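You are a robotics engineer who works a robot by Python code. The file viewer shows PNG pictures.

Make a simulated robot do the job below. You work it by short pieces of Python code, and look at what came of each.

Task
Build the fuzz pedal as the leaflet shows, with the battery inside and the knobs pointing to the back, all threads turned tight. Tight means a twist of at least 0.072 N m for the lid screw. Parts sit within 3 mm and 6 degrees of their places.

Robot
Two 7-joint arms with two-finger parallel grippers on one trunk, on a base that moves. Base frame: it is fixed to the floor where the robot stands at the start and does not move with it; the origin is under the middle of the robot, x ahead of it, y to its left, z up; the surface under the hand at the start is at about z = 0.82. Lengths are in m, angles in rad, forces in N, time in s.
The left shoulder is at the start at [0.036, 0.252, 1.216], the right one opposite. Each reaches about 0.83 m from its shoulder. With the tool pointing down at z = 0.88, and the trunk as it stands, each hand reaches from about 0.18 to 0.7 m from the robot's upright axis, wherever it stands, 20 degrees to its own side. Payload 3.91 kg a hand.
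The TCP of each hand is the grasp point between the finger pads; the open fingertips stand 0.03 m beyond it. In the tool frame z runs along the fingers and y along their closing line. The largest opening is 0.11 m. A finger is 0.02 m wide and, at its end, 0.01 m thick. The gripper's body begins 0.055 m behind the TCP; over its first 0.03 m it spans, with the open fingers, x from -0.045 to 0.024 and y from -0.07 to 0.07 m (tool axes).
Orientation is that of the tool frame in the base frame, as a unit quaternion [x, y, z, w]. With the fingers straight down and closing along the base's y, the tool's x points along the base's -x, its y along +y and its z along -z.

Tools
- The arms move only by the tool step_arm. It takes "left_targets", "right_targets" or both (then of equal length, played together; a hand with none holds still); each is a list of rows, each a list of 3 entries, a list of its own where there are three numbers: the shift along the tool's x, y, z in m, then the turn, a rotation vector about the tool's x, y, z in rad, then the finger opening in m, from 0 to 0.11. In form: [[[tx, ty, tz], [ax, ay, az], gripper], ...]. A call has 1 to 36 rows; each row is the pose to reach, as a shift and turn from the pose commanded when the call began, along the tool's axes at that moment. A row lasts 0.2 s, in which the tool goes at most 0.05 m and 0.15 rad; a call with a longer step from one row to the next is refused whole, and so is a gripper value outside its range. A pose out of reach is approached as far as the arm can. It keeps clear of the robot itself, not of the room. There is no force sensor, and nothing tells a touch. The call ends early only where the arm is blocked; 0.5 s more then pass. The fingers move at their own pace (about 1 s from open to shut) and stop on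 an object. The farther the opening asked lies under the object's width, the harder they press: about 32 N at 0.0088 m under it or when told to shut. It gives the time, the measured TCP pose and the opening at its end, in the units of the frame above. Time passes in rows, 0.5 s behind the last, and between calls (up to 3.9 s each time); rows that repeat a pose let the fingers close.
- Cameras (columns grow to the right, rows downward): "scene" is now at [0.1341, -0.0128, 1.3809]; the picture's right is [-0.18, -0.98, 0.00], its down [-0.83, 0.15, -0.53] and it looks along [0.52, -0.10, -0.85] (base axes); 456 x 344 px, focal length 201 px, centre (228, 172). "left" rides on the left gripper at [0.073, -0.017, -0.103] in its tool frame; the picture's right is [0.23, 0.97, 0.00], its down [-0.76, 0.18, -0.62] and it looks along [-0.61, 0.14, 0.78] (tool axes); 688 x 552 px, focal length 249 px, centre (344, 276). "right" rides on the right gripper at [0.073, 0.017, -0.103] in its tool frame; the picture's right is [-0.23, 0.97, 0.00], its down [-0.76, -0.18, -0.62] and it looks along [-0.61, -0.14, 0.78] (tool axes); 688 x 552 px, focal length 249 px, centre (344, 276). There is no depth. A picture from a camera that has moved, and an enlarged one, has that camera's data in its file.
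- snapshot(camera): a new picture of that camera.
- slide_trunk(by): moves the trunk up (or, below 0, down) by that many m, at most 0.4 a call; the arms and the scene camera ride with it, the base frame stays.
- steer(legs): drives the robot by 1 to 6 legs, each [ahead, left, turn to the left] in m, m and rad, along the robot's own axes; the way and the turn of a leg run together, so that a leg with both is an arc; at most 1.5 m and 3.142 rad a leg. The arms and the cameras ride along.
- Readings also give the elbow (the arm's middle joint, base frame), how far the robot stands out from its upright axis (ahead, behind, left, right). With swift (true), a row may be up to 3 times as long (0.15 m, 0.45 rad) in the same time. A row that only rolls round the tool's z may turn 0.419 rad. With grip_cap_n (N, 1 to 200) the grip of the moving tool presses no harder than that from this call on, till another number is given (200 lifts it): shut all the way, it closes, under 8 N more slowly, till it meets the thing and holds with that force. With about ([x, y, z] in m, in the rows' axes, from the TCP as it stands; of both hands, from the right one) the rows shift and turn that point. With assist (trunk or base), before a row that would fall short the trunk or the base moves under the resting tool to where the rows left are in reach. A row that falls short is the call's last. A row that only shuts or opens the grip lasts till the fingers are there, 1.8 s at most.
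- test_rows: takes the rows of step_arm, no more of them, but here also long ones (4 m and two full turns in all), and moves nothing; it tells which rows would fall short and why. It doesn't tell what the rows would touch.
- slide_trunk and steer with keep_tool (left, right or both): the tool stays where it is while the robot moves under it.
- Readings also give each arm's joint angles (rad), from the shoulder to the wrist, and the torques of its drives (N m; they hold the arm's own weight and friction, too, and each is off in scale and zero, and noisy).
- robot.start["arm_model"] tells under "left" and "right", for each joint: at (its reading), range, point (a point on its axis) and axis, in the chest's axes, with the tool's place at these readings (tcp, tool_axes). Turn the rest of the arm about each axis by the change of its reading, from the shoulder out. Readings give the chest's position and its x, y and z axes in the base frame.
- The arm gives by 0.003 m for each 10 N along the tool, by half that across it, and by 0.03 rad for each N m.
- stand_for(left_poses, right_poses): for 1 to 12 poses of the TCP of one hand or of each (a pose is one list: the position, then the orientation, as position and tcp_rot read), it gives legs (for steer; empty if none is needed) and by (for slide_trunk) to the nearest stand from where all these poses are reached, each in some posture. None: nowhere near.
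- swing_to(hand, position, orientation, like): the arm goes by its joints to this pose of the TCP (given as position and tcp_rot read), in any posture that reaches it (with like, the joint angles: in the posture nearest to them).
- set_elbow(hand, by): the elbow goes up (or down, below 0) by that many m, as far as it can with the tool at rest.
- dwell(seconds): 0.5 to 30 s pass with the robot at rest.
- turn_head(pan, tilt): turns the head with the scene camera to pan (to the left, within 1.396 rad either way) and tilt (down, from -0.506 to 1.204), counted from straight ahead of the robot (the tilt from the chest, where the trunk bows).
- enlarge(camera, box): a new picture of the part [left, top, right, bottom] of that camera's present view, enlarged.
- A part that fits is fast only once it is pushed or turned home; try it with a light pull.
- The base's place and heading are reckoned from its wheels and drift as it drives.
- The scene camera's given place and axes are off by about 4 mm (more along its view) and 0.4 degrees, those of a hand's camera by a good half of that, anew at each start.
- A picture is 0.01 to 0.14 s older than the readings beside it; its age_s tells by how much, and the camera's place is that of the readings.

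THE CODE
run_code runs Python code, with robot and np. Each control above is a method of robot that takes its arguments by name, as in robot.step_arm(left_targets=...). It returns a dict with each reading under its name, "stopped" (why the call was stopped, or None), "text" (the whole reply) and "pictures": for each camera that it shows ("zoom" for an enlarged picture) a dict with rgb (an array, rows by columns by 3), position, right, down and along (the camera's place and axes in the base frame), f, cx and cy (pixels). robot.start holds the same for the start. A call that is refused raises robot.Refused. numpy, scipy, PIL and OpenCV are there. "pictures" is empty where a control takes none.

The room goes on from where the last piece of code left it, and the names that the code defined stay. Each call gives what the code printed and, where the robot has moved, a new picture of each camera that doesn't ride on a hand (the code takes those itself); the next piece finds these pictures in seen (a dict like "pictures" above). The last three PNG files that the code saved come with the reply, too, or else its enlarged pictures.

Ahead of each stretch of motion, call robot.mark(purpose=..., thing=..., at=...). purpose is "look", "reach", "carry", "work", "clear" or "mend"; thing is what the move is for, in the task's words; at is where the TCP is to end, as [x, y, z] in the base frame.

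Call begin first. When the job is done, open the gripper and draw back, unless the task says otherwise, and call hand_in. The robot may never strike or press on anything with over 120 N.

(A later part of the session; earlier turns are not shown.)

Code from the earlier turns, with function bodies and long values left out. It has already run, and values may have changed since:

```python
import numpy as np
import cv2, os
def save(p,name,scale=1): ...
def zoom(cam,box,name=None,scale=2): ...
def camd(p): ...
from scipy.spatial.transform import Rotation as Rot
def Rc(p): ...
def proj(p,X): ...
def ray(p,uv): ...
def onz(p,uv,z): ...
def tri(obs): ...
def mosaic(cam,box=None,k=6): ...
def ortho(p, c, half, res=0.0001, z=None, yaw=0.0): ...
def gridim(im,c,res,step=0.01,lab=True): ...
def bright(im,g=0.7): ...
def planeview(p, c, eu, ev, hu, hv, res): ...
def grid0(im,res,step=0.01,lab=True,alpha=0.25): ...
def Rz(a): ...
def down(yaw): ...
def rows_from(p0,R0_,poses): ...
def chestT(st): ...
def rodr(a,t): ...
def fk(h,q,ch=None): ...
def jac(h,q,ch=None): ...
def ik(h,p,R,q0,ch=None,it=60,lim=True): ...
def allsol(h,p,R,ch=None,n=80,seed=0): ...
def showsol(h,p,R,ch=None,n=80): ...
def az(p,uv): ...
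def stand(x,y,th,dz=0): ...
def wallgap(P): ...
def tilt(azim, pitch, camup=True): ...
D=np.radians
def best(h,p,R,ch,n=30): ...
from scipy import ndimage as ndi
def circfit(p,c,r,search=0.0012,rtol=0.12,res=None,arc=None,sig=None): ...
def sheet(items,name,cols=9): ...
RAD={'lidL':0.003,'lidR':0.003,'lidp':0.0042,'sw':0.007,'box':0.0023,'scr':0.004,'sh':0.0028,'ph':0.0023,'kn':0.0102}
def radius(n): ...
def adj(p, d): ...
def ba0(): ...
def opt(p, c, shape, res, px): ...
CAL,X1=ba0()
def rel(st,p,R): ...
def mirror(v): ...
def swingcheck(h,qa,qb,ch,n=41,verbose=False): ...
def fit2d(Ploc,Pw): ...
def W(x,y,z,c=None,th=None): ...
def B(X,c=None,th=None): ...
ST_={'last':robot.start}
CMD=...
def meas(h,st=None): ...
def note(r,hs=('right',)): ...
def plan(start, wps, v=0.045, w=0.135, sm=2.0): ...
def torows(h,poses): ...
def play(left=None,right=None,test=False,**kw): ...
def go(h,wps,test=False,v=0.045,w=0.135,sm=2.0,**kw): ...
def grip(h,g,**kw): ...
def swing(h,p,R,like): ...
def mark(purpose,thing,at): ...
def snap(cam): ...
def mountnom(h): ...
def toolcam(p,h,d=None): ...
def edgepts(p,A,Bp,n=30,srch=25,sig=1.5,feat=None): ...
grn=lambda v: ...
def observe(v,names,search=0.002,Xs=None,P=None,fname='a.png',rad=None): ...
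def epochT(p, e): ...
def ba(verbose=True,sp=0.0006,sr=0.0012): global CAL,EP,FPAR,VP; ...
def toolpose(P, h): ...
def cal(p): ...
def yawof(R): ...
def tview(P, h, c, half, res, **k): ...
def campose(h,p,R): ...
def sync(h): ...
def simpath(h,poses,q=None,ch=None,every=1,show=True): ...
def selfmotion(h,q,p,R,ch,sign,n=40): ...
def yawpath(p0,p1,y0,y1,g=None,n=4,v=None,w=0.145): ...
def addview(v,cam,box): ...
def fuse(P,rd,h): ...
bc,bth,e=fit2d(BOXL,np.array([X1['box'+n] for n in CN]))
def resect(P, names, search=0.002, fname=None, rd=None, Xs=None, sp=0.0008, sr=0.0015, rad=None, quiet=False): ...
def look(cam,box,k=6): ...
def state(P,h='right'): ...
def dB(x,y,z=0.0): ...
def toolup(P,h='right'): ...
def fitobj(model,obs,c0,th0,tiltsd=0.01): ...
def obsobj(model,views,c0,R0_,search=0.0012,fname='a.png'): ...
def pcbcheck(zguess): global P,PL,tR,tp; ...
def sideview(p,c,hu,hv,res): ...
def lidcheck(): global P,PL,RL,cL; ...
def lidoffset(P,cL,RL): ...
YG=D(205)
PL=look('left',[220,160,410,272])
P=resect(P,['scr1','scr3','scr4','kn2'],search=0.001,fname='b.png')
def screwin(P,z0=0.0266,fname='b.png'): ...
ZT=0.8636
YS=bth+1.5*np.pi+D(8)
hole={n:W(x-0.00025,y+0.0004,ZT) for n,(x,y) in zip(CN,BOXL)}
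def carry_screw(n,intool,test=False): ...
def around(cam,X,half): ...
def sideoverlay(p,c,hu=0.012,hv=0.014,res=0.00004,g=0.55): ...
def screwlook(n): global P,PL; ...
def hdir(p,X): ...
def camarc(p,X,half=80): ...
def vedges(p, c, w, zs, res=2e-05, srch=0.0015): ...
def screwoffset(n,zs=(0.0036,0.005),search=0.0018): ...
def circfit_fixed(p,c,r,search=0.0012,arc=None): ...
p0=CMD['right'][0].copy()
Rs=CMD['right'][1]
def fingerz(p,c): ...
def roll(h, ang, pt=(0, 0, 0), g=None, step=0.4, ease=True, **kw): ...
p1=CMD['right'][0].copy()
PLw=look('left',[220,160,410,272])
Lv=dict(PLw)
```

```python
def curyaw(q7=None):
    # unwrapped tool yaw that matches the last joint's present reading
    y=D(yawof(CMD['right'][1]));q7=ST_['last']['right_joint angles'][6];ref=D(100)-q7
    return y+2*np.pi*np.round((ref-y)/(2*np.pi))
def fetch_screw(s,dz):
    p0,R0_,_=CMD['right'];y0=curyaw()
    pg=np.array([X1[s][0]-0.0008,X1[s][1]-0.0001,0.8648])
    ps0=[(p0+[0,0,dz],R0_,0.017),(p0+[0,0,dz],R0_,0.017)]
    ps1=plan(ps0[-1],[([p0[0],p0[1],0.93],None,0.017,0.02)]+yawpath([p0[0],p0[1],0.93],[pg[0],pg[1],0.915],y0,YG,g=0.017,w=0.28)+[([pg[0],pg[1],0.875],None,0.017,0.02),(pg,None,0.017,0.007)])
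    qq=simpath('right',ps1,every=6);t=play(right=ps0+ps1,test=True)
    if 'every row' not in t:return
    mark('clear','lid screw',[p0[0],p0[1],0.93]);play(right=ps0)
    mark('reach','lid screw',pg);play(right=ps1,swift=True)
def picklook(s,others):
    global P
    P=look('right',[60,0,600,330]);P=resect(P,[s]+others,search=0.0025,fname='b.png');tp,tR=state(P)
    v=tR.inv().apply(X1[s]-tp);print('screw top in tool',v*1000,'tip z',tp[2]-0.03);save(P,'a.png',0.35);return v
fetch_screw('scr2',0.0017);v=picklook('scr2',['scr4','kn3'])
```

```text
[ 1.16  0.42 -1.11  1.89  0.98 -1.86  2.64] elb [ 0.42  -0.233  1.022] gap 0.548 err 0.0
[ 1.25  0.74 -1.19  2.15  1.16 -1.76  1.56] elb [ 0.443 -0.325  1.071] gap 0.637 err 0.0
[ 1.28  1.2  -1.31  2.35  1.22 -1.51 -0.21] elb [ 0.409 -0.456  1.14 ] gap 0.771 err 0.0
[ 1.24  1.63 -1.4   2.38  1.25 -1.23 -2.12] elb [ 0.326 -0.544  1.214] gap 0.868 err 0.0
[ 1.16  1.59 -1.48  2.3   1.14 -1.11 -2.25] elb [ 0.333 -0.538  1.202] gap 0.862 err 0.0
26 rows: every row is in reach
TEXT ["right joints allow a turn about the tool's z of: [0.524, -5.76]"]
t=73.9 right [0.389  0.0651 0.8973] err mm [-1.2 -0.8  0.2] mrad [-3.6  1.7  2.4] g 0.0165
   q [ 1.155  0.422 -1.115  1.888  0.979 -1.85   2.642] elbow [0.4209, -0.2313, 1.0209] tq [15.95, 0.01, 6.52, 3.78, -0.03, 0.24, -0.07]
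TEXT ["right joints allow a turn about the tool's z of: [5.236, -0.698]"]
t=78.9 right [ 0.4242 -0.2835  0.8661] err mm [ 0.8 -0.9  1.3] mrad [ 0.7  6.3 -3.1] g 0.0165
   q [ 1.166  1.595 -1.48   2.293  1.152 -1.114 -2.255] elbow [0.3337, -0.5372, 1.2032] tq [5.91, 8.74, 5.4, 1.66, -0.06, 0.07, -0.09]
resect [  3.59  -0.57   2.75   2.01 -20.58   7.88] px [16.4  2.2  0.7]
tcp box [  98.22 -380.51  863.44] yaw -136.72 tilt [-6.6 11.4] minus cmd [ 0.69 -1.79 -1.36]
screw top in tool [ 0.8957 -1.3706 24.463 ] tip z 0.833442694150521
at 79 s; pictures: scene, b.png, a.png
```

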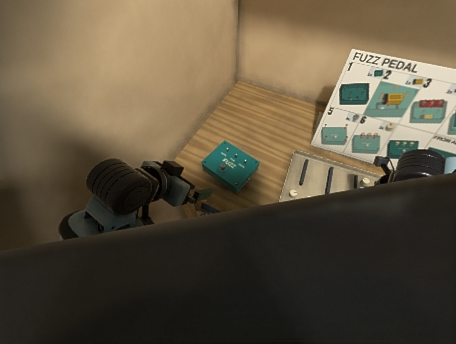

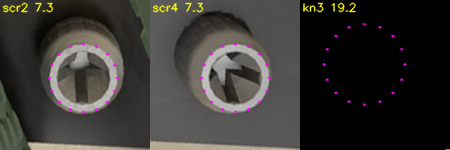

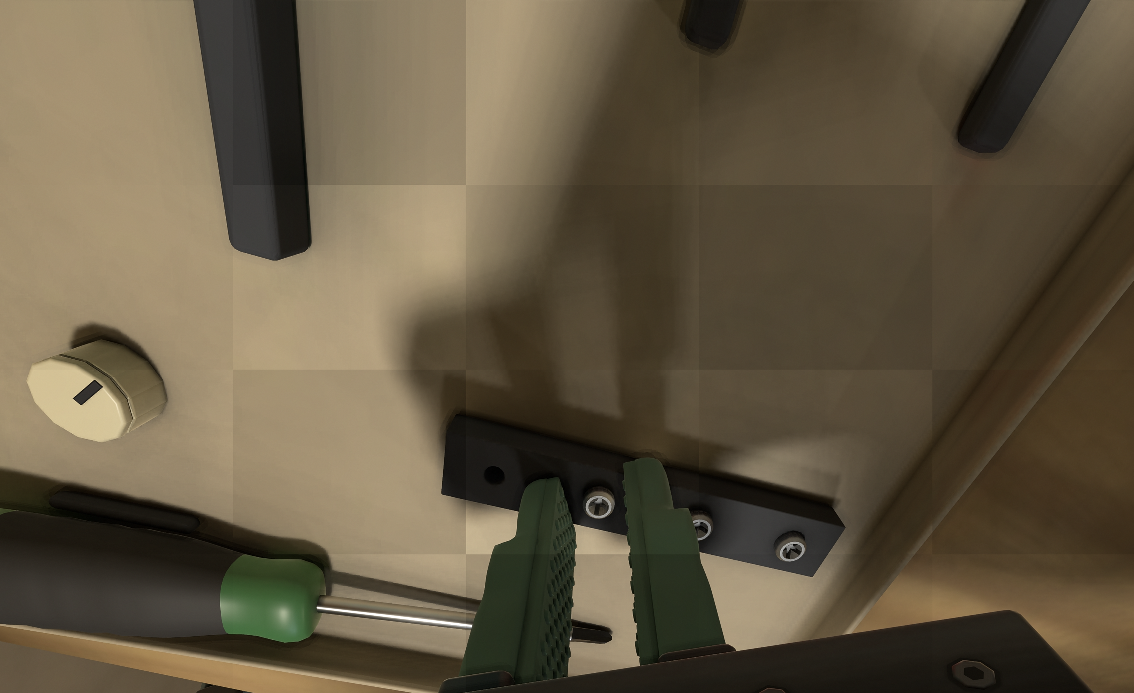

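```python
v=picklook('scr2',['scr4','kn2'])
```

```text
resect [-0.7  -0.39  0.07  0.35 -0.92 -0.42] px [0.3 0.2 0.1]
tcp box [  98.41 -378.22  865.77] yaw -135.65 tilt [-6.2  1.1] minus cmd [1.64 0.3  0.97]
screw top in tool [-0.7049 -0.0787 26.7714] tip z 0.8357654161120904
at 79 s; pictures: b.png, a.png
```

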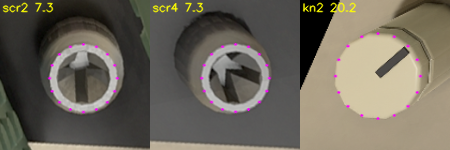

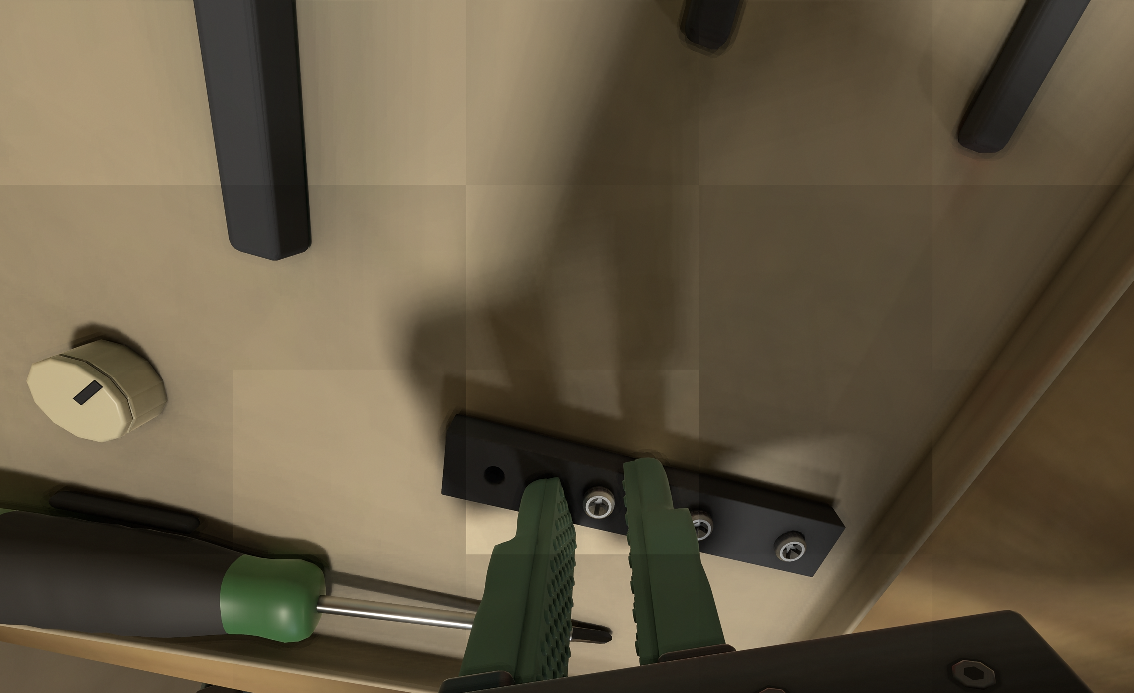

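```python
def grab_screw(v):
    Rg=CMD['right'][1];p=CMD['right'][0].copy()
    grip('right',0.0)
    return p
def carry_screw(n,intool,q7=-2.8,test=False):
    global YS
    p0=CMD['right'][0];y0=curyaw()
    for it in range(2):
        R=down(YS);tg=hole[n]+[0,0,0.004]-R.apply([intool[0],intool[1],0.0396])-np.array([0.0004,-0.0004,0.0003])
        ps=plan(CMD['right'],[([p0[0],p0[1],0.879],None,0.0,0.006),([p0[0],p0[1]+0.01,0.93],None,0.0,0.03)]+yawpath([p0[0],p0[1]+0.01,0.93],[tg[0],tg[1],0.94],y0,YS)+[(tg,R,0.0,0.012)],sm=1.6)
        q=simpath('right',ps,show=False)[-1]
        if it==0: YS+=q[6]-q7
    print('YS',np.degrees(YS),q.round(2))
    t=play(right=ps+[(tg-[0,0,0.01],R*Rot.from_rotvec([0,0,a]),0.0) for a in np.arange(1,8)*0.8],test=True)
    if test or 'every row' not in t: return
    mark('carry','lid screw',tg);return play(right=ps)
def screwoffset(n,zs=(0.0036,0.005),search=0.002):
    H=hole[n];items=[]
    Hr,rr,v=circfit_fixed(P,H,0.00302,search=search,arc=tuple(np.array(camarc(P,H,75))+D(15)));items.append(('R hole',v))
    tp,tR=toolpose(P,'right');c=tp+tR.apply([INT[0],INT[1],0.0389])
    Sr,rr,v=circfit_fixed(P,c,0.0025,search=0.0008,arc=tuple(np.array(camarc(P,H,70))+D(15)));items.append(('R shank',v))
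    Hl,rr,v=circfit_fixed(PL,H,0.00295,search=0.003);items.append(('L hole',v))
    u,w=vedges(PL,Hl,0.005,zs)
    nR=hdir(P,H)[1];nL=hdir(PL,H)[1];b=(Sr-Hr)@nR
    d=np.linalg.solve(np.array([nR[:2],nL[:2]]),[b,u])
    print('right lateral %.2f left lateral %.2f (w %.2f)'%(b*1000,u*1000,w*1000),'offset box',(Rz(-bth).apply(np.r_[d,0])*1000).round(2),'right alone',(Rz(-bth).apply(Sr-Hr)*1000).round(2))
    sheet(items,'b.png');return np.r_[d,0]
INT=[v[0],0.0]
grab_screw(v);r=carry_screw('LB',INT)
if r: screwlook('LB');d=screwoffset('LB')
```

```text
TEXT ["right joints allow a turn about the tool's z of: [5.236, -0.698]"]
t=79.4 right [ 0.4242 -0.2834  0.8663] err mm [ 0.8 -0.8  1.5] mrad [-1.3  5.9 -5.1] g 0.0078
   q [ 1.166  1.595 -1.48   2.293  1.152 -1.114 -2.255] elbow [0.3337, -0.5372, 1.2032] tq [6.11, 8.86, 5.36, 1.58, 0.05, 0.18, -0.09]
YS 246.8635990132102 [ 1.55  0.25 -1.39  1.16  1.25 -1.53 -2.9 ]
26 rows: every row is in reach
TEXT ["right joints allow a turn about the tool's z of: [6.283, 0.0]"]
t=83.6 right [0.526  0.1515 0.9066] err mm [-0.8  0.8 -0.3] mrad [-1.7 -1.1 -2.1] g 0.0078
   q [ 1.571  0.246 -1.438  1.15   1.286 -1.508 -2.89 ] elbow [0.4494, -0.1437, 1.1259] tq [21.47, 0.41, 6.71, 2.01, -0.14, 0.21, -0.01]
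right lateral 0.26 left lateral -1.50 (w 4.80) offset box [0.16 1.58 0.  ] right alone [0.46 2.7  4.38]
at 84 s; pictures: scene, a.png, b.png
```

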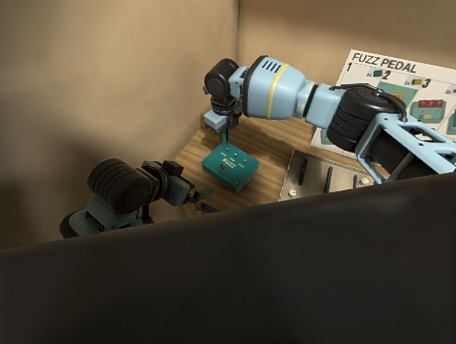

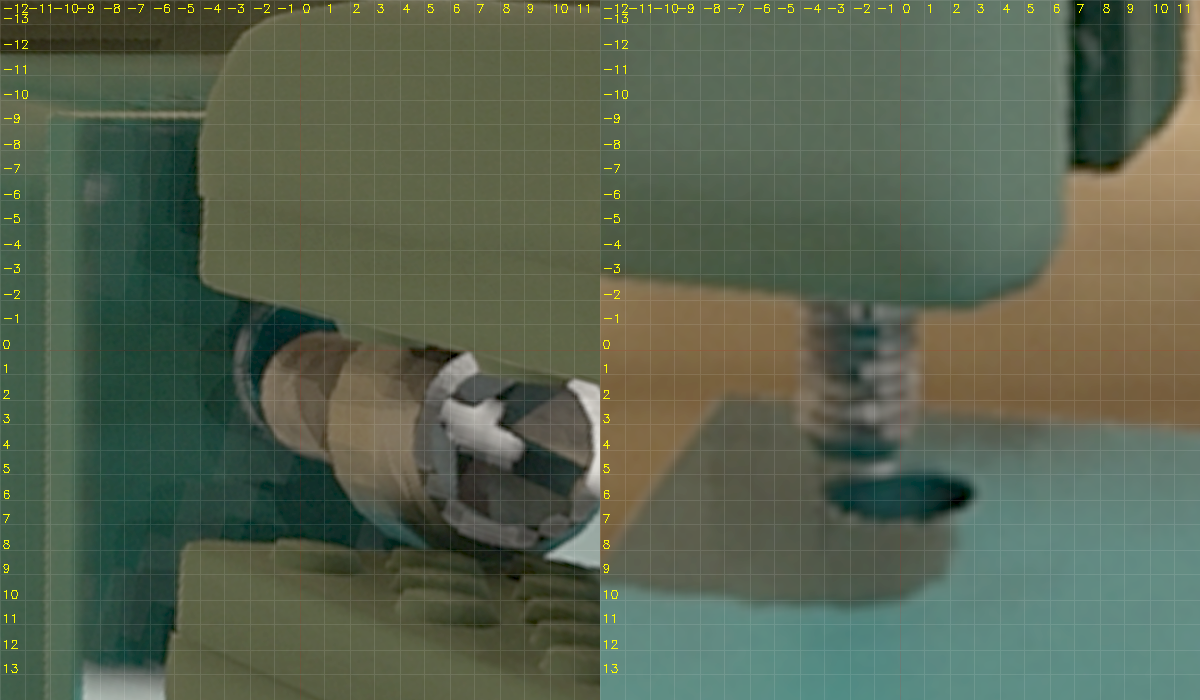

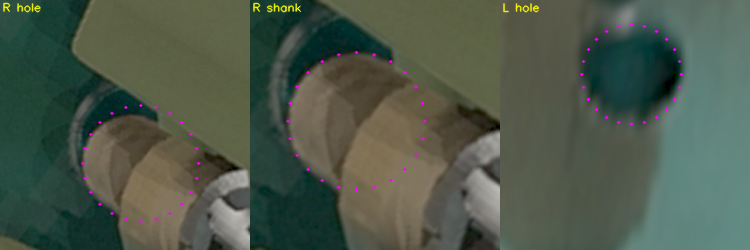

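```python
p0=CMD['right'][0].copy();Rs=CMD['right'][1];zh=p0[2]
mark('carry','lid screw',p0+dB(0.0008,-0.0014)-[0,0,0.009])
play(right=[(p0+dB(0.0008,-0.0014)-[0,0,0.0005],Rs,0.0)])
screwlook('LB')
```

```text
TEXT ["right joints allow a turn about the tool's z of: [6.283, 0.0]"]
t=84.3 right [0.5252 0.1493 0.9056] err mm [-1.8  0.2 -0.8] mrad [-1.7 -1.1 -2.1] g 0.0078
   q [ 1.569  0.251 -1.438  1.152  1.285 -1.508 -2.89 ] elbow [0.451, -0.1476, 1.1247] tq [21.47, 0.66, 6.53, 1.69, -0.04, 0.29, -0.04]
at 84 s; pictures: scene, a.png
```

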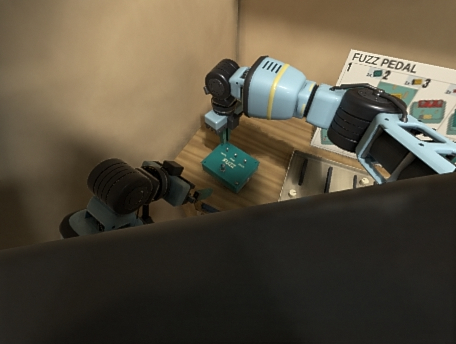

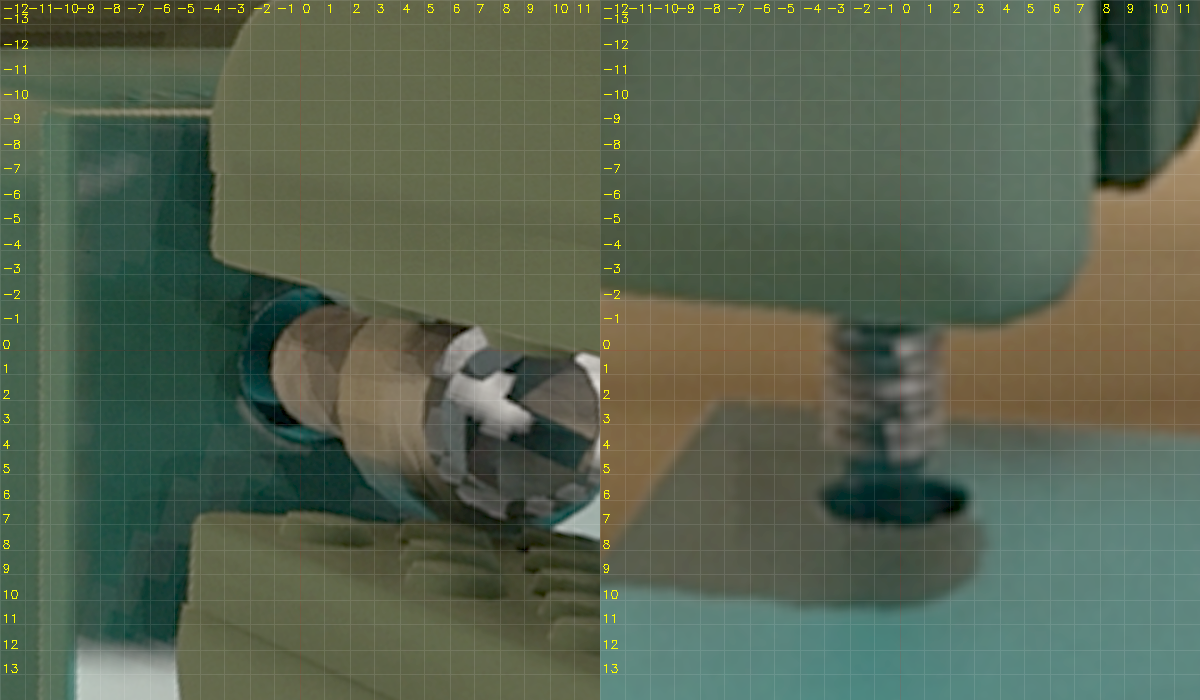

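```python
def insert(n,dxy,depth):
    p0=CMD['right'][0].copy();pc=p0+dB(*dxy)
    go('right',[(pc-[0,0,0.0004],None,0.0,0.0006),(pc-[0,0,depth],None,0.0,0.0028)],sm=0.8)
    screwlook(n);tp,tR=state(P);print('tip depth under lid top',(ZT-(tp[2]-0.0406))*1000)
insert('LB',(-0.0001,-0.0006),0.0103)
```

```text
TEXT ["right joints allow a turn about the tool's z of: [6.283, 0.0]"]
t=85.7 right [0.5279 0.1486 0.8969] err mm [1.2 0.  0.8] mrad [-1.7 -1.1 -2.1] g 0.0077
   q [ 1.557  0.25  -1.442  1.145  1.278 -1.494 -2.894] elbow [0.4484, -0.1488, 1.1255] tq [18.52, -0.43, 5.03, 1.07, -0.15, 0.43, -0.09]
tcp box [ 50.13  62.25 897.66] yaw -93.73 tilt [ 1.4 -2.6] minus cmd [0.28 0.33 1.56]
tip depth under lid top 6.540716997124774
at 86 s; pictures: scene, a.png
```

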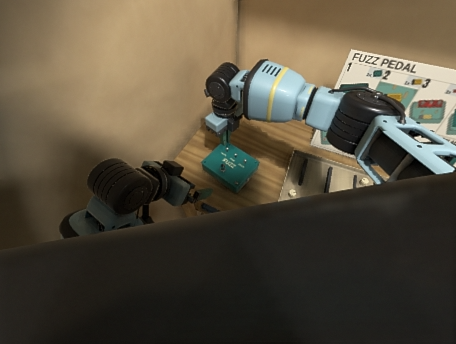

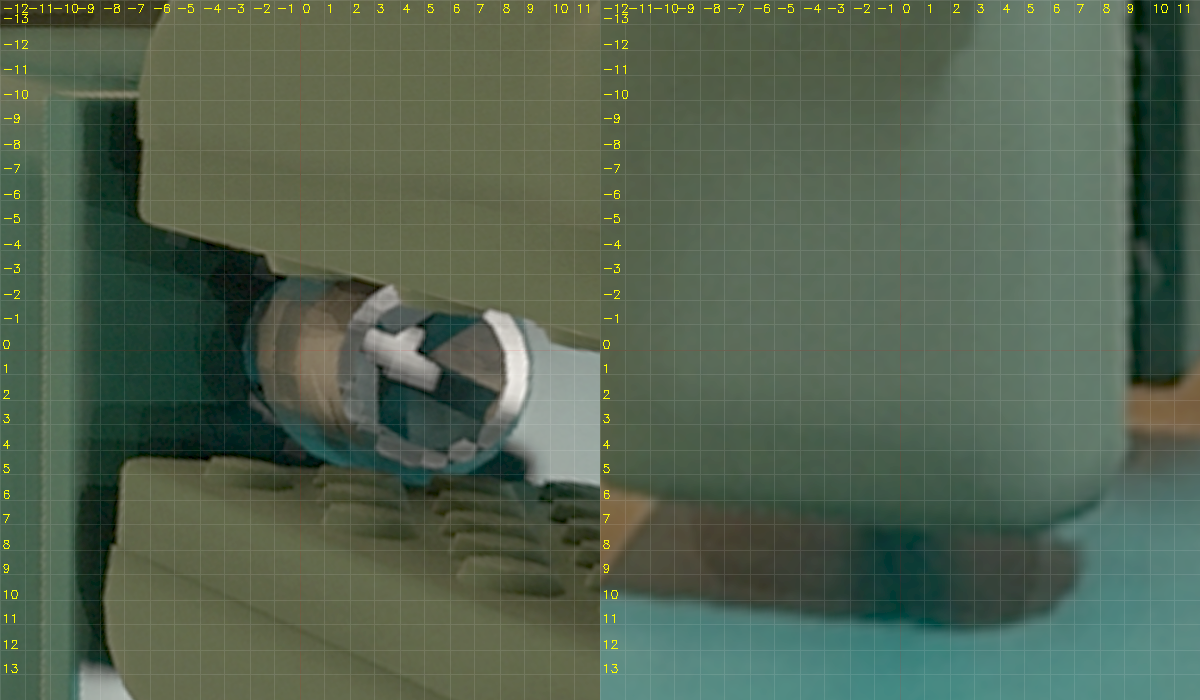

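```python
def widelook(name='c.png'):
    PLw=look('left',[220,160,410,272]);Lv=dict(PLw);Lv['rgb']=bright(PLw['rgb'][::-1,::-1],0.6);save(Lv,name,1.2);return PLw
mark('work','lid screw',CMD['right'][0])
r=roll('right',5.75,pt=(INT[0],0,0))
screwlook('LB');state(P);PLw=widelook()
```

```text
TEXT ["right joints allow a turn about the tool's z of: [0.698, -5.76]"]
t=89.3 right [0.5253 0.1491 0.897 ] err mm [-1.1  0.5  0.9] mrad [ 3.2 -5.5  2.3] g 0.0077
   q [ 1.227  0.089 -0.773  1.157  0.661 -1.822  2.632] elbow [0.3959, -0.1286, 1.0318] tq [17.32, -2.38, 3.2, 4.19, 0.23, -0.17, -0.03]
tcp box [ 49.38  62.17 897.47] yaw -62.94 tilt [5.6 0.5] minus cmd [-0.09  0.46  1.37]
at 89 s; pictures: scene, a.png, c.png
```

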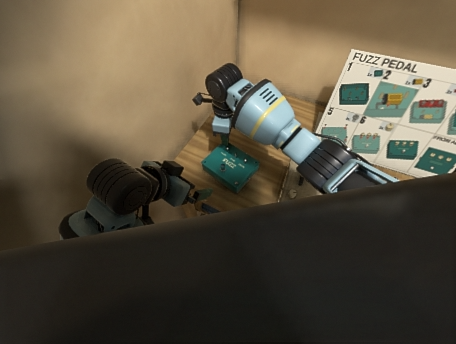

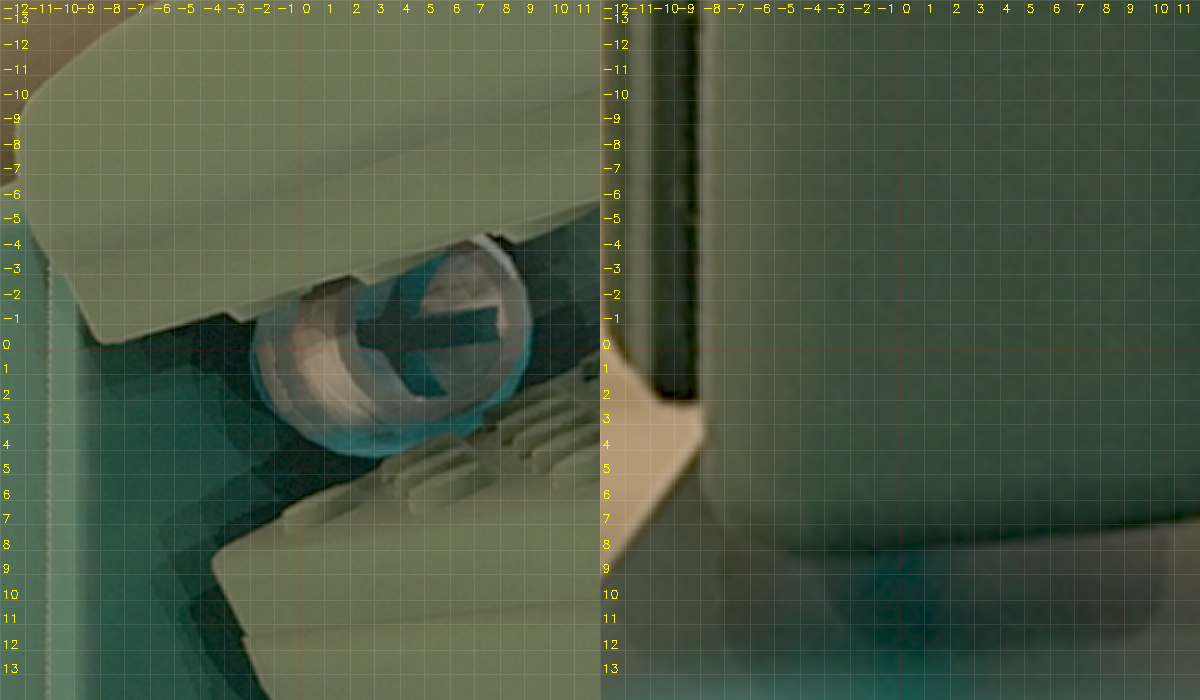

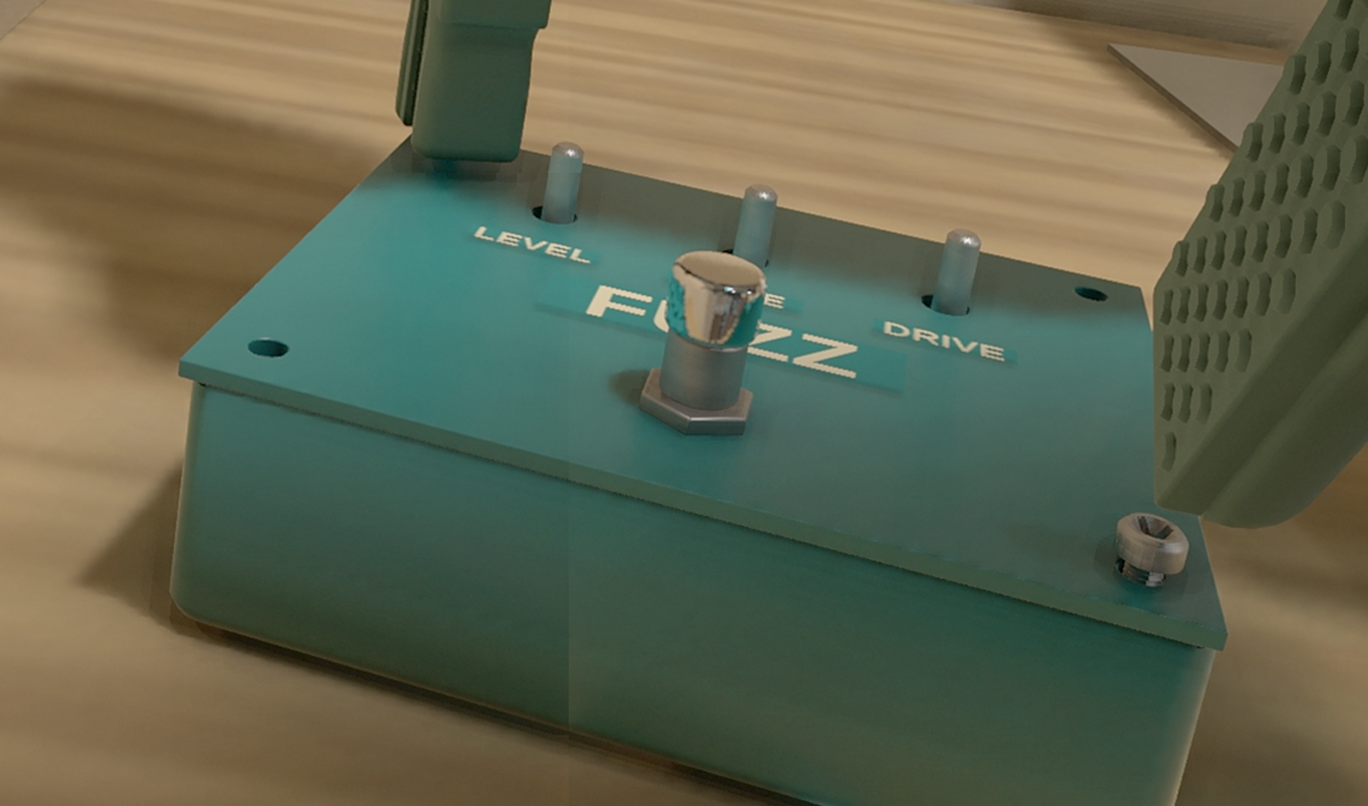

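```python
def fetch_screw(s,dz):
    p0,R0_,_=CMD['right'];y0=curyaw()
    pg=np.array([X1[s][0]-0.0013,X1[s][1]-0.0002,0.8648])
    ps0=[(p0+[0,0,dz],R0_,0.017),(p0+[0,0,dz],R0_,0.017)]
    ps1=plan(ps0[-1],[([p0[0],p0[1],0.938],None,0.017,0.018)]+yawpath([p0[0],p0[1],0.938],[pg[0],pg[1],0.925],y0,YG,g=0.017,w=0.28)+[([pg[0],pg[1],0.875],None,0.017,0.02),(pg,None,0.017,0.007)])
    qq=simpath('right',ps1,every=8);t=play(right=ps0+ps1,test=True)
    if 'every row' not in t:return
    mark('clear','lid screw',[p0[0],p0[1],0.938]);play(right=ps0)
    mark('reach','lid screw',pg);play(right=ps1,swift=True)
def picklook(s,others):
    global P
    P=look('right',[0,120,500,330]);P=resect(P,[s]+others,search=0.0025,fname='b.png');tp,tR=state(P)
    v=tR.inv().apply(X1[s]-tp);print('screw top in tool',v*1000,'tip z',tp[2]-0.03);save(P,'a.png',0.4);return v
RAD['rack']=0.003
X1['rack1']=X1['scr1']-[0,0,0.004];X1['rack2']=X1['scr2']-[0,0,0.004];X1['rack3']=X1['scr3']-[0,0,0.004]
fetch_screw('scr3',0.0012);v=picklook('scr3',['rack1','kn2'])
```

```text
[ 1.23  0.09 -0.77  1.16  0.67 -1.83  2.64] elb [ 0.398 -0.126  1.035] gap 0.445 err 0.0
[ 1.16  0.58 -0.89  1.8   1.04 -1.89  1.37] elb [ 0.434 -0.283  1.041] gap 0.596 err 0.0
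[ 1.03  1.32 -1.    2.28  1.27 -1.51 -0.82] elb [ 0.38  -0.491  1.147] gap 0.809 err 0.0
[ 0.83  1.7  -1.2   2.3   1.18 -1.01 -2.32] elb [ 0.318 -0.546  1.235] gap 0.872 err 0.0
[ 0.82  1.69 -1.21  2.29  1.16 -1.   -2.31] elb [ 0.32  -0.545  1.231] gap 0.87 err 0.0
29 rows: every row is in reach
TEXT ["right joints allow a turn about the tool's z of: [0.698, -5.76]"]
t=89.9 right [0.526  0.1478 0.8974] err mm [-0.4 -0.8  0.1] mrad [-3.   2.6 -0.6] g 0.0169
   q [ 1.227  0.087 -0.771  1.154  0.663 -1.829  2.634] elbow [0.3964, -0.1278, 1.0354] tq [21.07, -1.86, 4.03, 4.97, 0.0, 0.17, -0.09]
TEXT ["right joints allow a turn about the tool's z of: [5.236, -0.698]"]
t=95.7 right [ 0.4215 -0.3132  0.8674] err mm [ 0.2 -0.5  2.6] mrad [ 1.1  4.3 -5.1] g 0.0169
   q [ 1.066  1.681 -1.433  2.288  1.164 -1.031 -2.325] elbow [0.3156, -0.5487, 1.2251] tq [4.51, 9.64, 5.39, 1.34, -0.14, 0.23, 0.05]
resect [ 0.42 -1.07 -0.28  0.6   0.91 -3.  ] px [1.  0.8 0. ]
tcp box [ 106.73 -407.74  866.42] yaw -135.54 tilt [-4.4  2.3] minus cmd [ 1.63 -0.26  1.62]
screw top in tool [-0.0232 -0.4492 27.4308] tip z 0.836421432139655
at 96 s; pictures: scene, b.png, a.png
```

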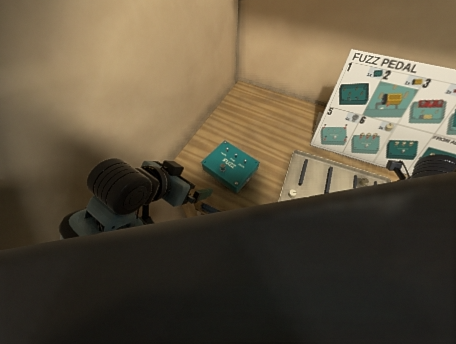

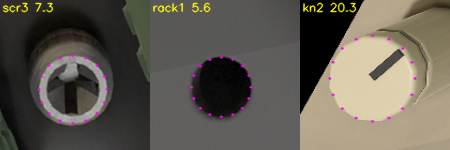

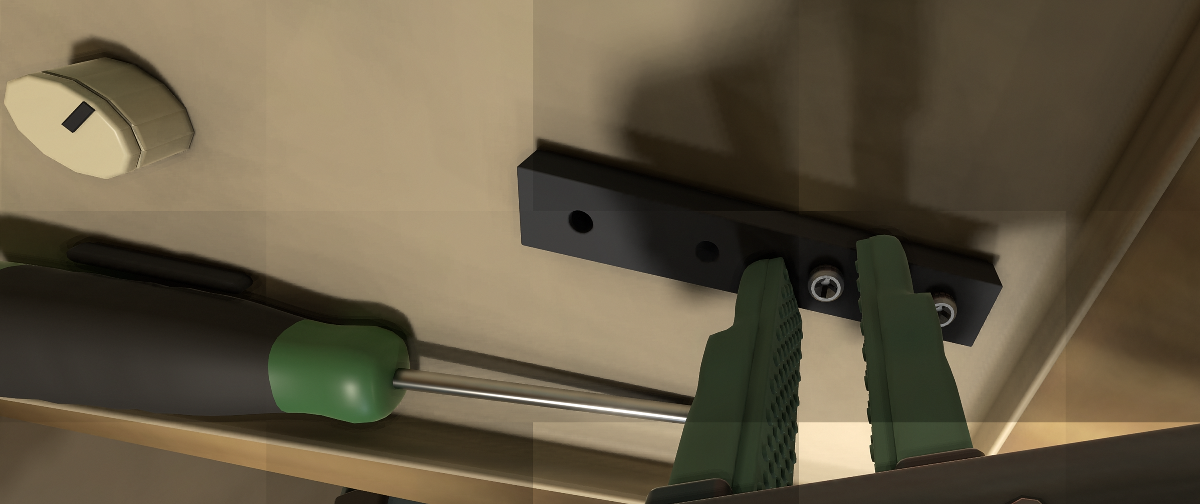

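```python
def grab_screw(v):
    Rg=CMD['right'][1];p=CMD['right'][0]+Rg.apply([0,v[1],max(0,v[2]-0.0267)])
    if np.linalg.norm(p-CMD['right'][0])>0.0004: play(right=[(p,Rg,0.017),(p,Rg,0.0)])
    else: grip('right',0.0)
def carry_screw(n,intool,q7=-2.8,test=False,bias=(0,0)):
    global YS
    p0=CMD['right'][0];y0=curyaw()
    for it in range(3):
        R=down(YS);tg=hole[n]+[0,0,0.0035]-R.apply([intool[0],intool[1],0.0406])+dB(*bias)
        ps=plan(CMD['right'],[([p0[0],p0[1],0.879],None,0.0,0.006),([p0[0],p0[1]+0.01,0.93],None,0.0,0.03)]+yawpath([p0[0],p0[1]+0.01,0.93],[tg[0],tg[1],0.94],y0,YS)+[(tg,R,0.0,0.012)],sm=1.6)
        q=simpath('right',ps,show=False)[-1]
        if it<2: YS+=q[6]-q7
    print('YS',np.degrees(YS),q.round(2))
    t=play(right=ps+[(tg-[0,0,0.01],R*Rot.from_rotvec([0,0,a]),0.0) for a in np.arange(1,8)*0.8],test=True)
    if test or 'every row' not in t: return
    mark('carry','lid screw',tg);return play(right=ps)
INT=[v[0],0.0]
grab_screw(v);r=carry_screw('RB',INT,bias=(-0.0001,-0.0005))
if r: screwlook('RB');d=screwoffset('RB',zs=(0.0045,0.0065))
```

```text
TEXT ["right joints allow a turn about the tool's z of: [5.236, -0.698]"]
t=96.4 right [ 0.4208 -0.3129  0.8662] err mm [-0.4 -0.6  2.1] mrad [2.  0.4 3.2] g 0.0078
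   q [ 1.065  1.677 -1.435  2.286  1.159 -1.031 -2.328] elbow [0.3156, -0.5509, 1.2252] tq [4.39, 9.55, 4.39, 1.52, -0.03, 0.12, 0.03]
YS 251.22624439035096 [ 1.4   0.62 -1.31  1.74  1.2  -1.61 -2.8 ]
24 rows: every row is in reach
TEXT ["right joints allow a turn about the tool's z of: [5.934, -0.175]"]
t=100.1 right [0.4844 0.0309 0.9083] err mm [-0.4 -0.5  0.6] mrad [-1.9  6.  -3.3] g 0.0078
   q [ 1.403  0.62  -1.299  1.742  1.204 -1.623 -2.8  ] elbow [0.4641, -0.2748, 1.095] tq [17.32, 2.11, 7.37, 2.31, -0.08, 0.18, -0.01]
right lateral 0.01 left lateral -0.90 (w 4.95) offset box [0.19 0.88 0.  ] right alone [0.29 1.35 5.31]
at 100 s; pictures: scene, a.png, b.png
```

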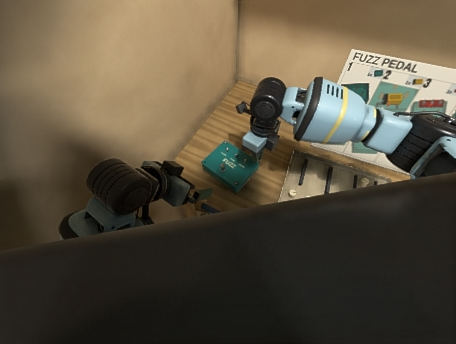

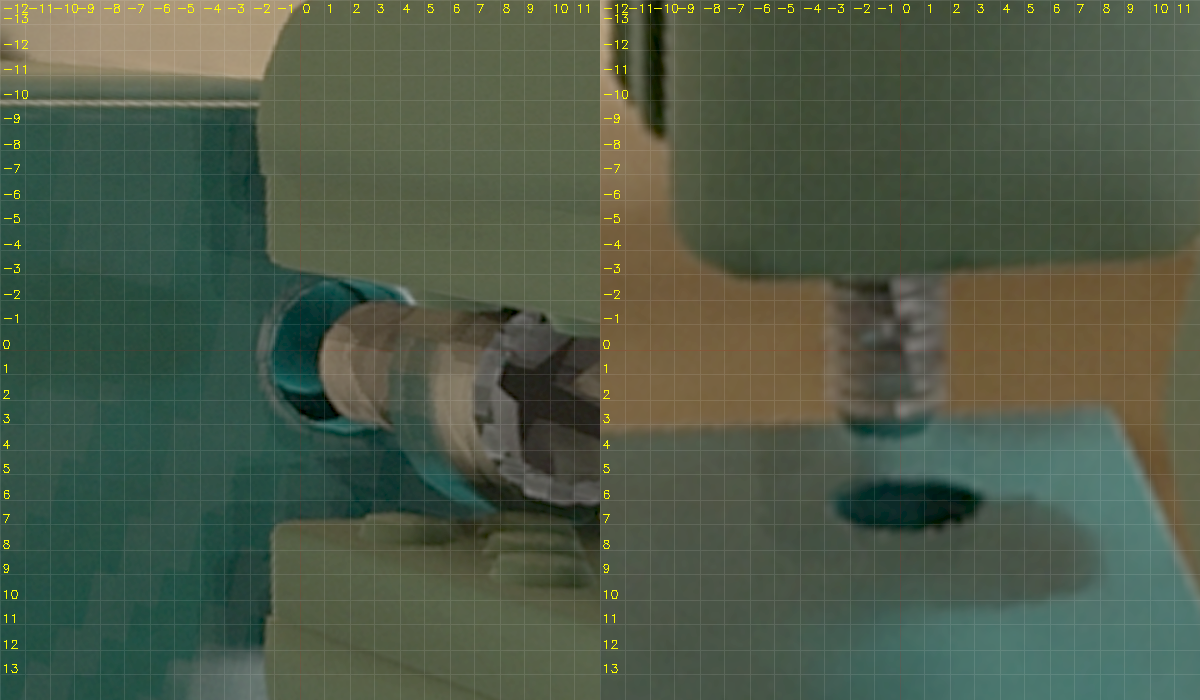

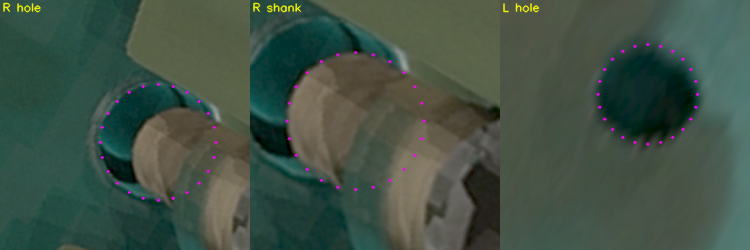

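```python
mark('carry','lid screw',CMD['right'][0]+dB(-0.0002,-0.001)-[0,0,0.01])
insert('RB',(-0.0002,-0.0010),0.0118)
```

```text
TEXT ["right joints allow a turn about the tool's z of: [6.109, -0.175]"]
t=101.7 right [0.4839 0.0301 0.8986] err mm [-0.3 -0.5  2.7] mrad [-1.9  6.  -3.3] g 0.0077
   q [ 1.388  0.621 -1.307  1.733  1.189 -1.606 -2.805] elbow [0.4584, -0.2776, 1.0888] tq [15.74, 1.75, 5.65, 1.05, -0.26, 0.28, -0.08]
tcp box [ 49.08 -64.13 898.71] yaw -89.39 tilt [-5.1 -3.1] minus cmd [-0.54 -0.4   2.81]
tip depth under lid top 5.488958474460959
at 102 s; pictures: scene, a.png
```

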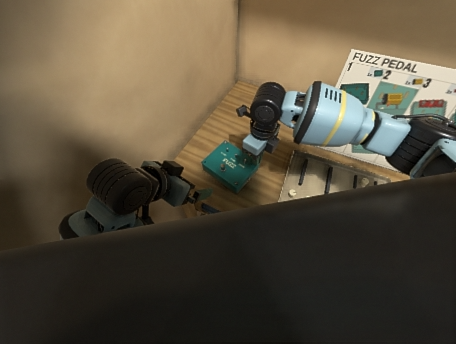

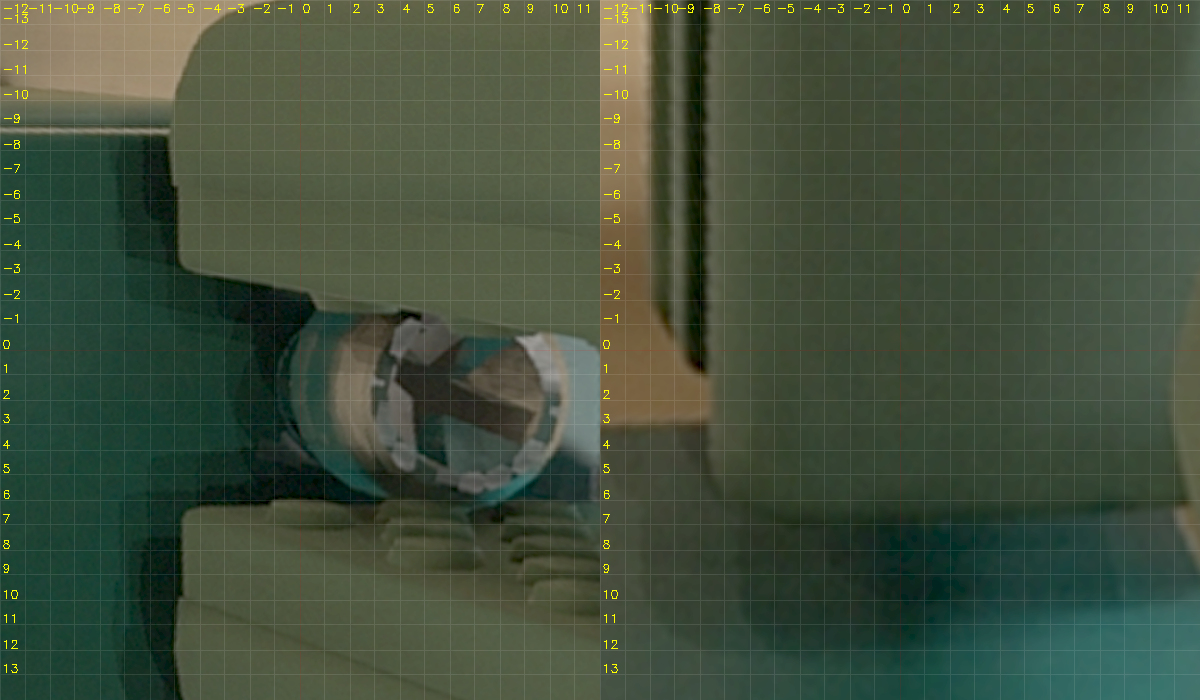

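```python
mark('work','lid screw',CMD['right'][0])
play(right=[(CMD['right'][0]-[0,0,0.0006],CMD['right'][1],0.0)]) if False else None
r=roll('right',5.65,pt=(INT[0],0,0))
screwlook('RB');state(P);PLw=widelook()
```

```text
TEXT ["right joints allow a turn about the tool's z of: [0.349, -5.934]"]
t=105.3 right [0.4844 0.0303 0.8971] err mm [ 0.2 -0.3  1.2] mrad [-4.4  0.8 -4.5] g 0.0077
   q [ 1.105  0.501 -0.911  1.731  0.937 -1.854  2.707] elbow [0.4204, -0.2646, 1.0188] tq [15.47, 0.68, 5.64, 3.62, 0.1, 0.46, -0.02]
tcp box [ 49.4  -63.05 897.38] yaw -53.27 tilt [-0.9 -5.5] minus cmd [0.15 0.52 1.48]
at 105 s; pictures: scene, a.png, c.png
```

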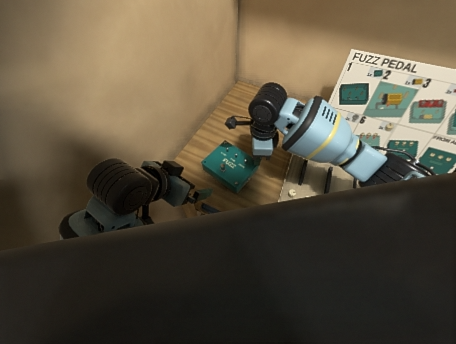

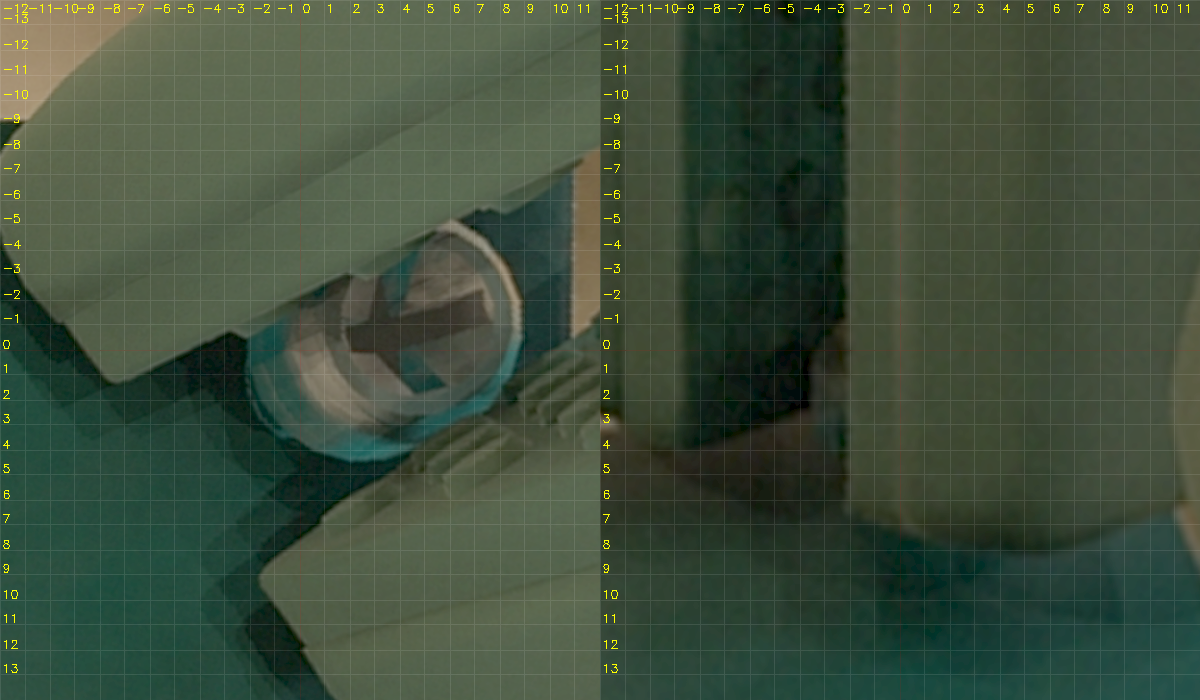

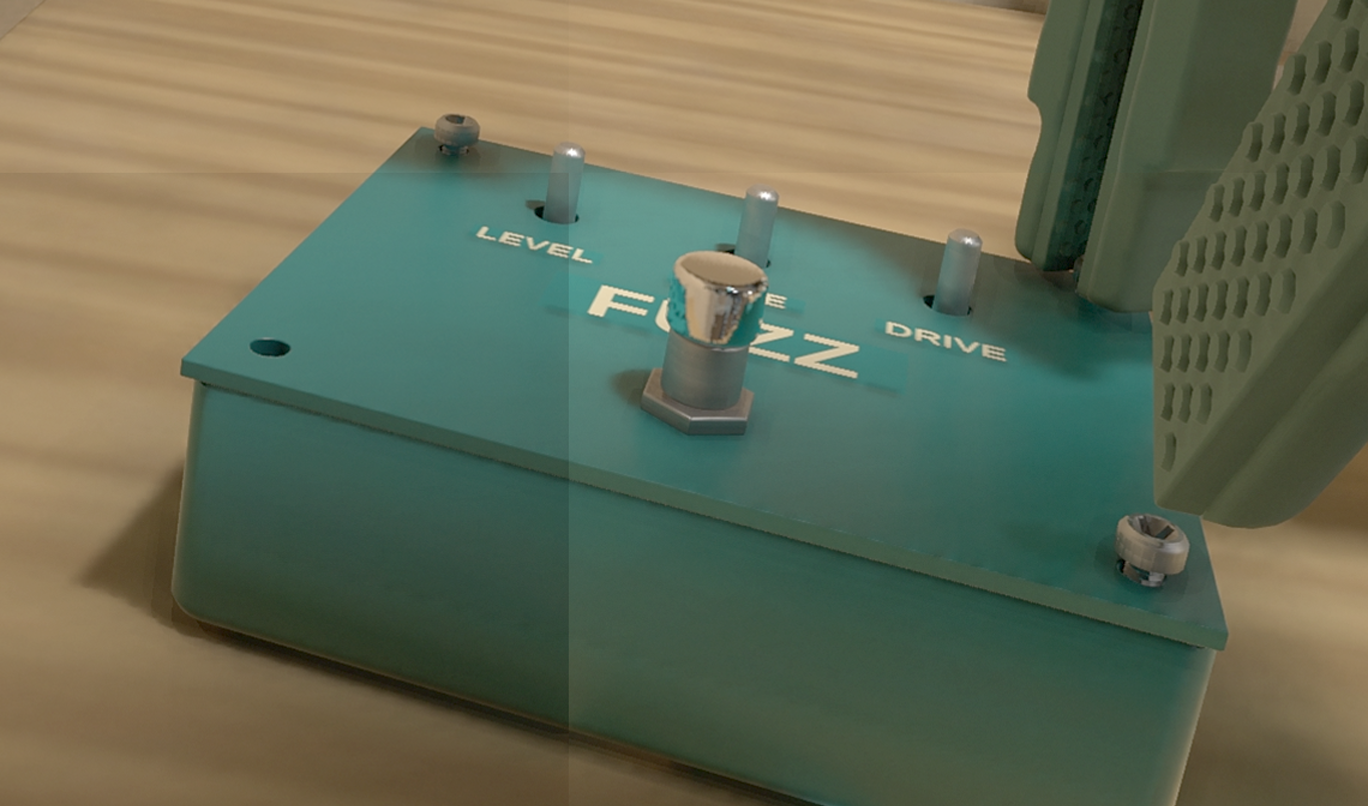

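```python
def fetch_screw(s,dz):
    p0,R0_,_=CMD['right'];y0=curyaw()
    pg=np.array([X1[s][0]-0.0013,X1[s][1]+0.0001,0.8643])
    ps0=[(p0+[0,0,dz],R0_,0.017),(p0+[0,0,dz],R0_,0.017)]
    ps1=plan(ps0[-1],[([p0[0],p0[1],0.93],None,0.017,0.018)]+yawpath([p0[0],p0[1],0.93],[pg[0],pg[1],0.92],y0,YG,g=0.017,w=0.28)+[([pg[0],pg[1],0.875],None,0.017,0.02),(pg,None,0.017,0.007)])
    qq=simpath('right',ps1,every=8);t=play(right=ps0+ps1,test=True)
    if 'every row' not in t:return
    mark('clear','lid screw',[p0[0],p0[1],0.93]);play(right=ps0)
    mark('reach','lid screw',pg);play(right=ps1,swift=True)
RAD['rack']=0.0028
fetch_screw('scr4',0.0012);v=picklook('scr4',['rack1','rack2','rack3'])
```

```text
[ 1.11  0.5  -0.91  1.73  0.94 -1.86  2.7 ] elb [ 0.42  -0.263  1.022] gap 0.578 err 0.0
[ 1.13  0.98 -1.01  2.13  1.2  -1.69  1.08] elb [ 0.421 -0.407  1.09 ] gap 0.721 err 0.0
[ 1.01  1.64 -1.14  2.35  1.29 -1.23 -1.38] elb [ 0.327 -0.543  1.221] gap 0.867 err 0.0
[ 0.87  1.76 -1.31  2.27  1.18 -0.93 -2.39] elb [ 0.305 -0.553  1.248] gap 0.88 err 0.0
27 rows: every row is in reach
TEXT ["right joints allow a turn about the tool's z of: [0.349, -5.934]"]
t=105.9 right [0.484  0.0308 0.8988] err mm [-0.2  0.2  1.7] mrad [-4.4  0.8  2.7] g 0.0168
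   q [ 1.107  0.499 -0.911  1.731  0.935 -1.855  2.702] elbow [0.4178, -0.2623, 1.0192] tq [16.85, 2.06, 6.51, 4.16, 0.03, 0.26, -0.05]
TEXT ["right joints allow a turn about the tool's z of: [5.411, -0.524]"]
t=111.2 right [ 0.4196 -0.3426  0.865 ] err mm [-0.2 -0.3  0.7] mrad [ 0.4 -2.   3.2] g 0.0167
   q [ 0.949  1.763 -1.37   2.274  1.185 -0.941 -2.4  ] elbow [0.3009, -0.5567, 1.2462] tq [4.04, 10.81, 4.92, 0.71, -0.1, 0.2, 0.0]
resect [ 1.12 -0.21 -1.45  0.21  1.12 -3.69] px [5.5 0.4 0.8 1.9]
tcp box [ 115.97 -436.52  866.09] yaw -135.11 tilt [-0.1  0.4] minus cmd [ 2.23 -0.81  1.79]
screw top in tool [-0.5372 -1.031  27.1013] tip z 0.8360930616079291
at 111 s; pictures: scene, b.png, a.png
```

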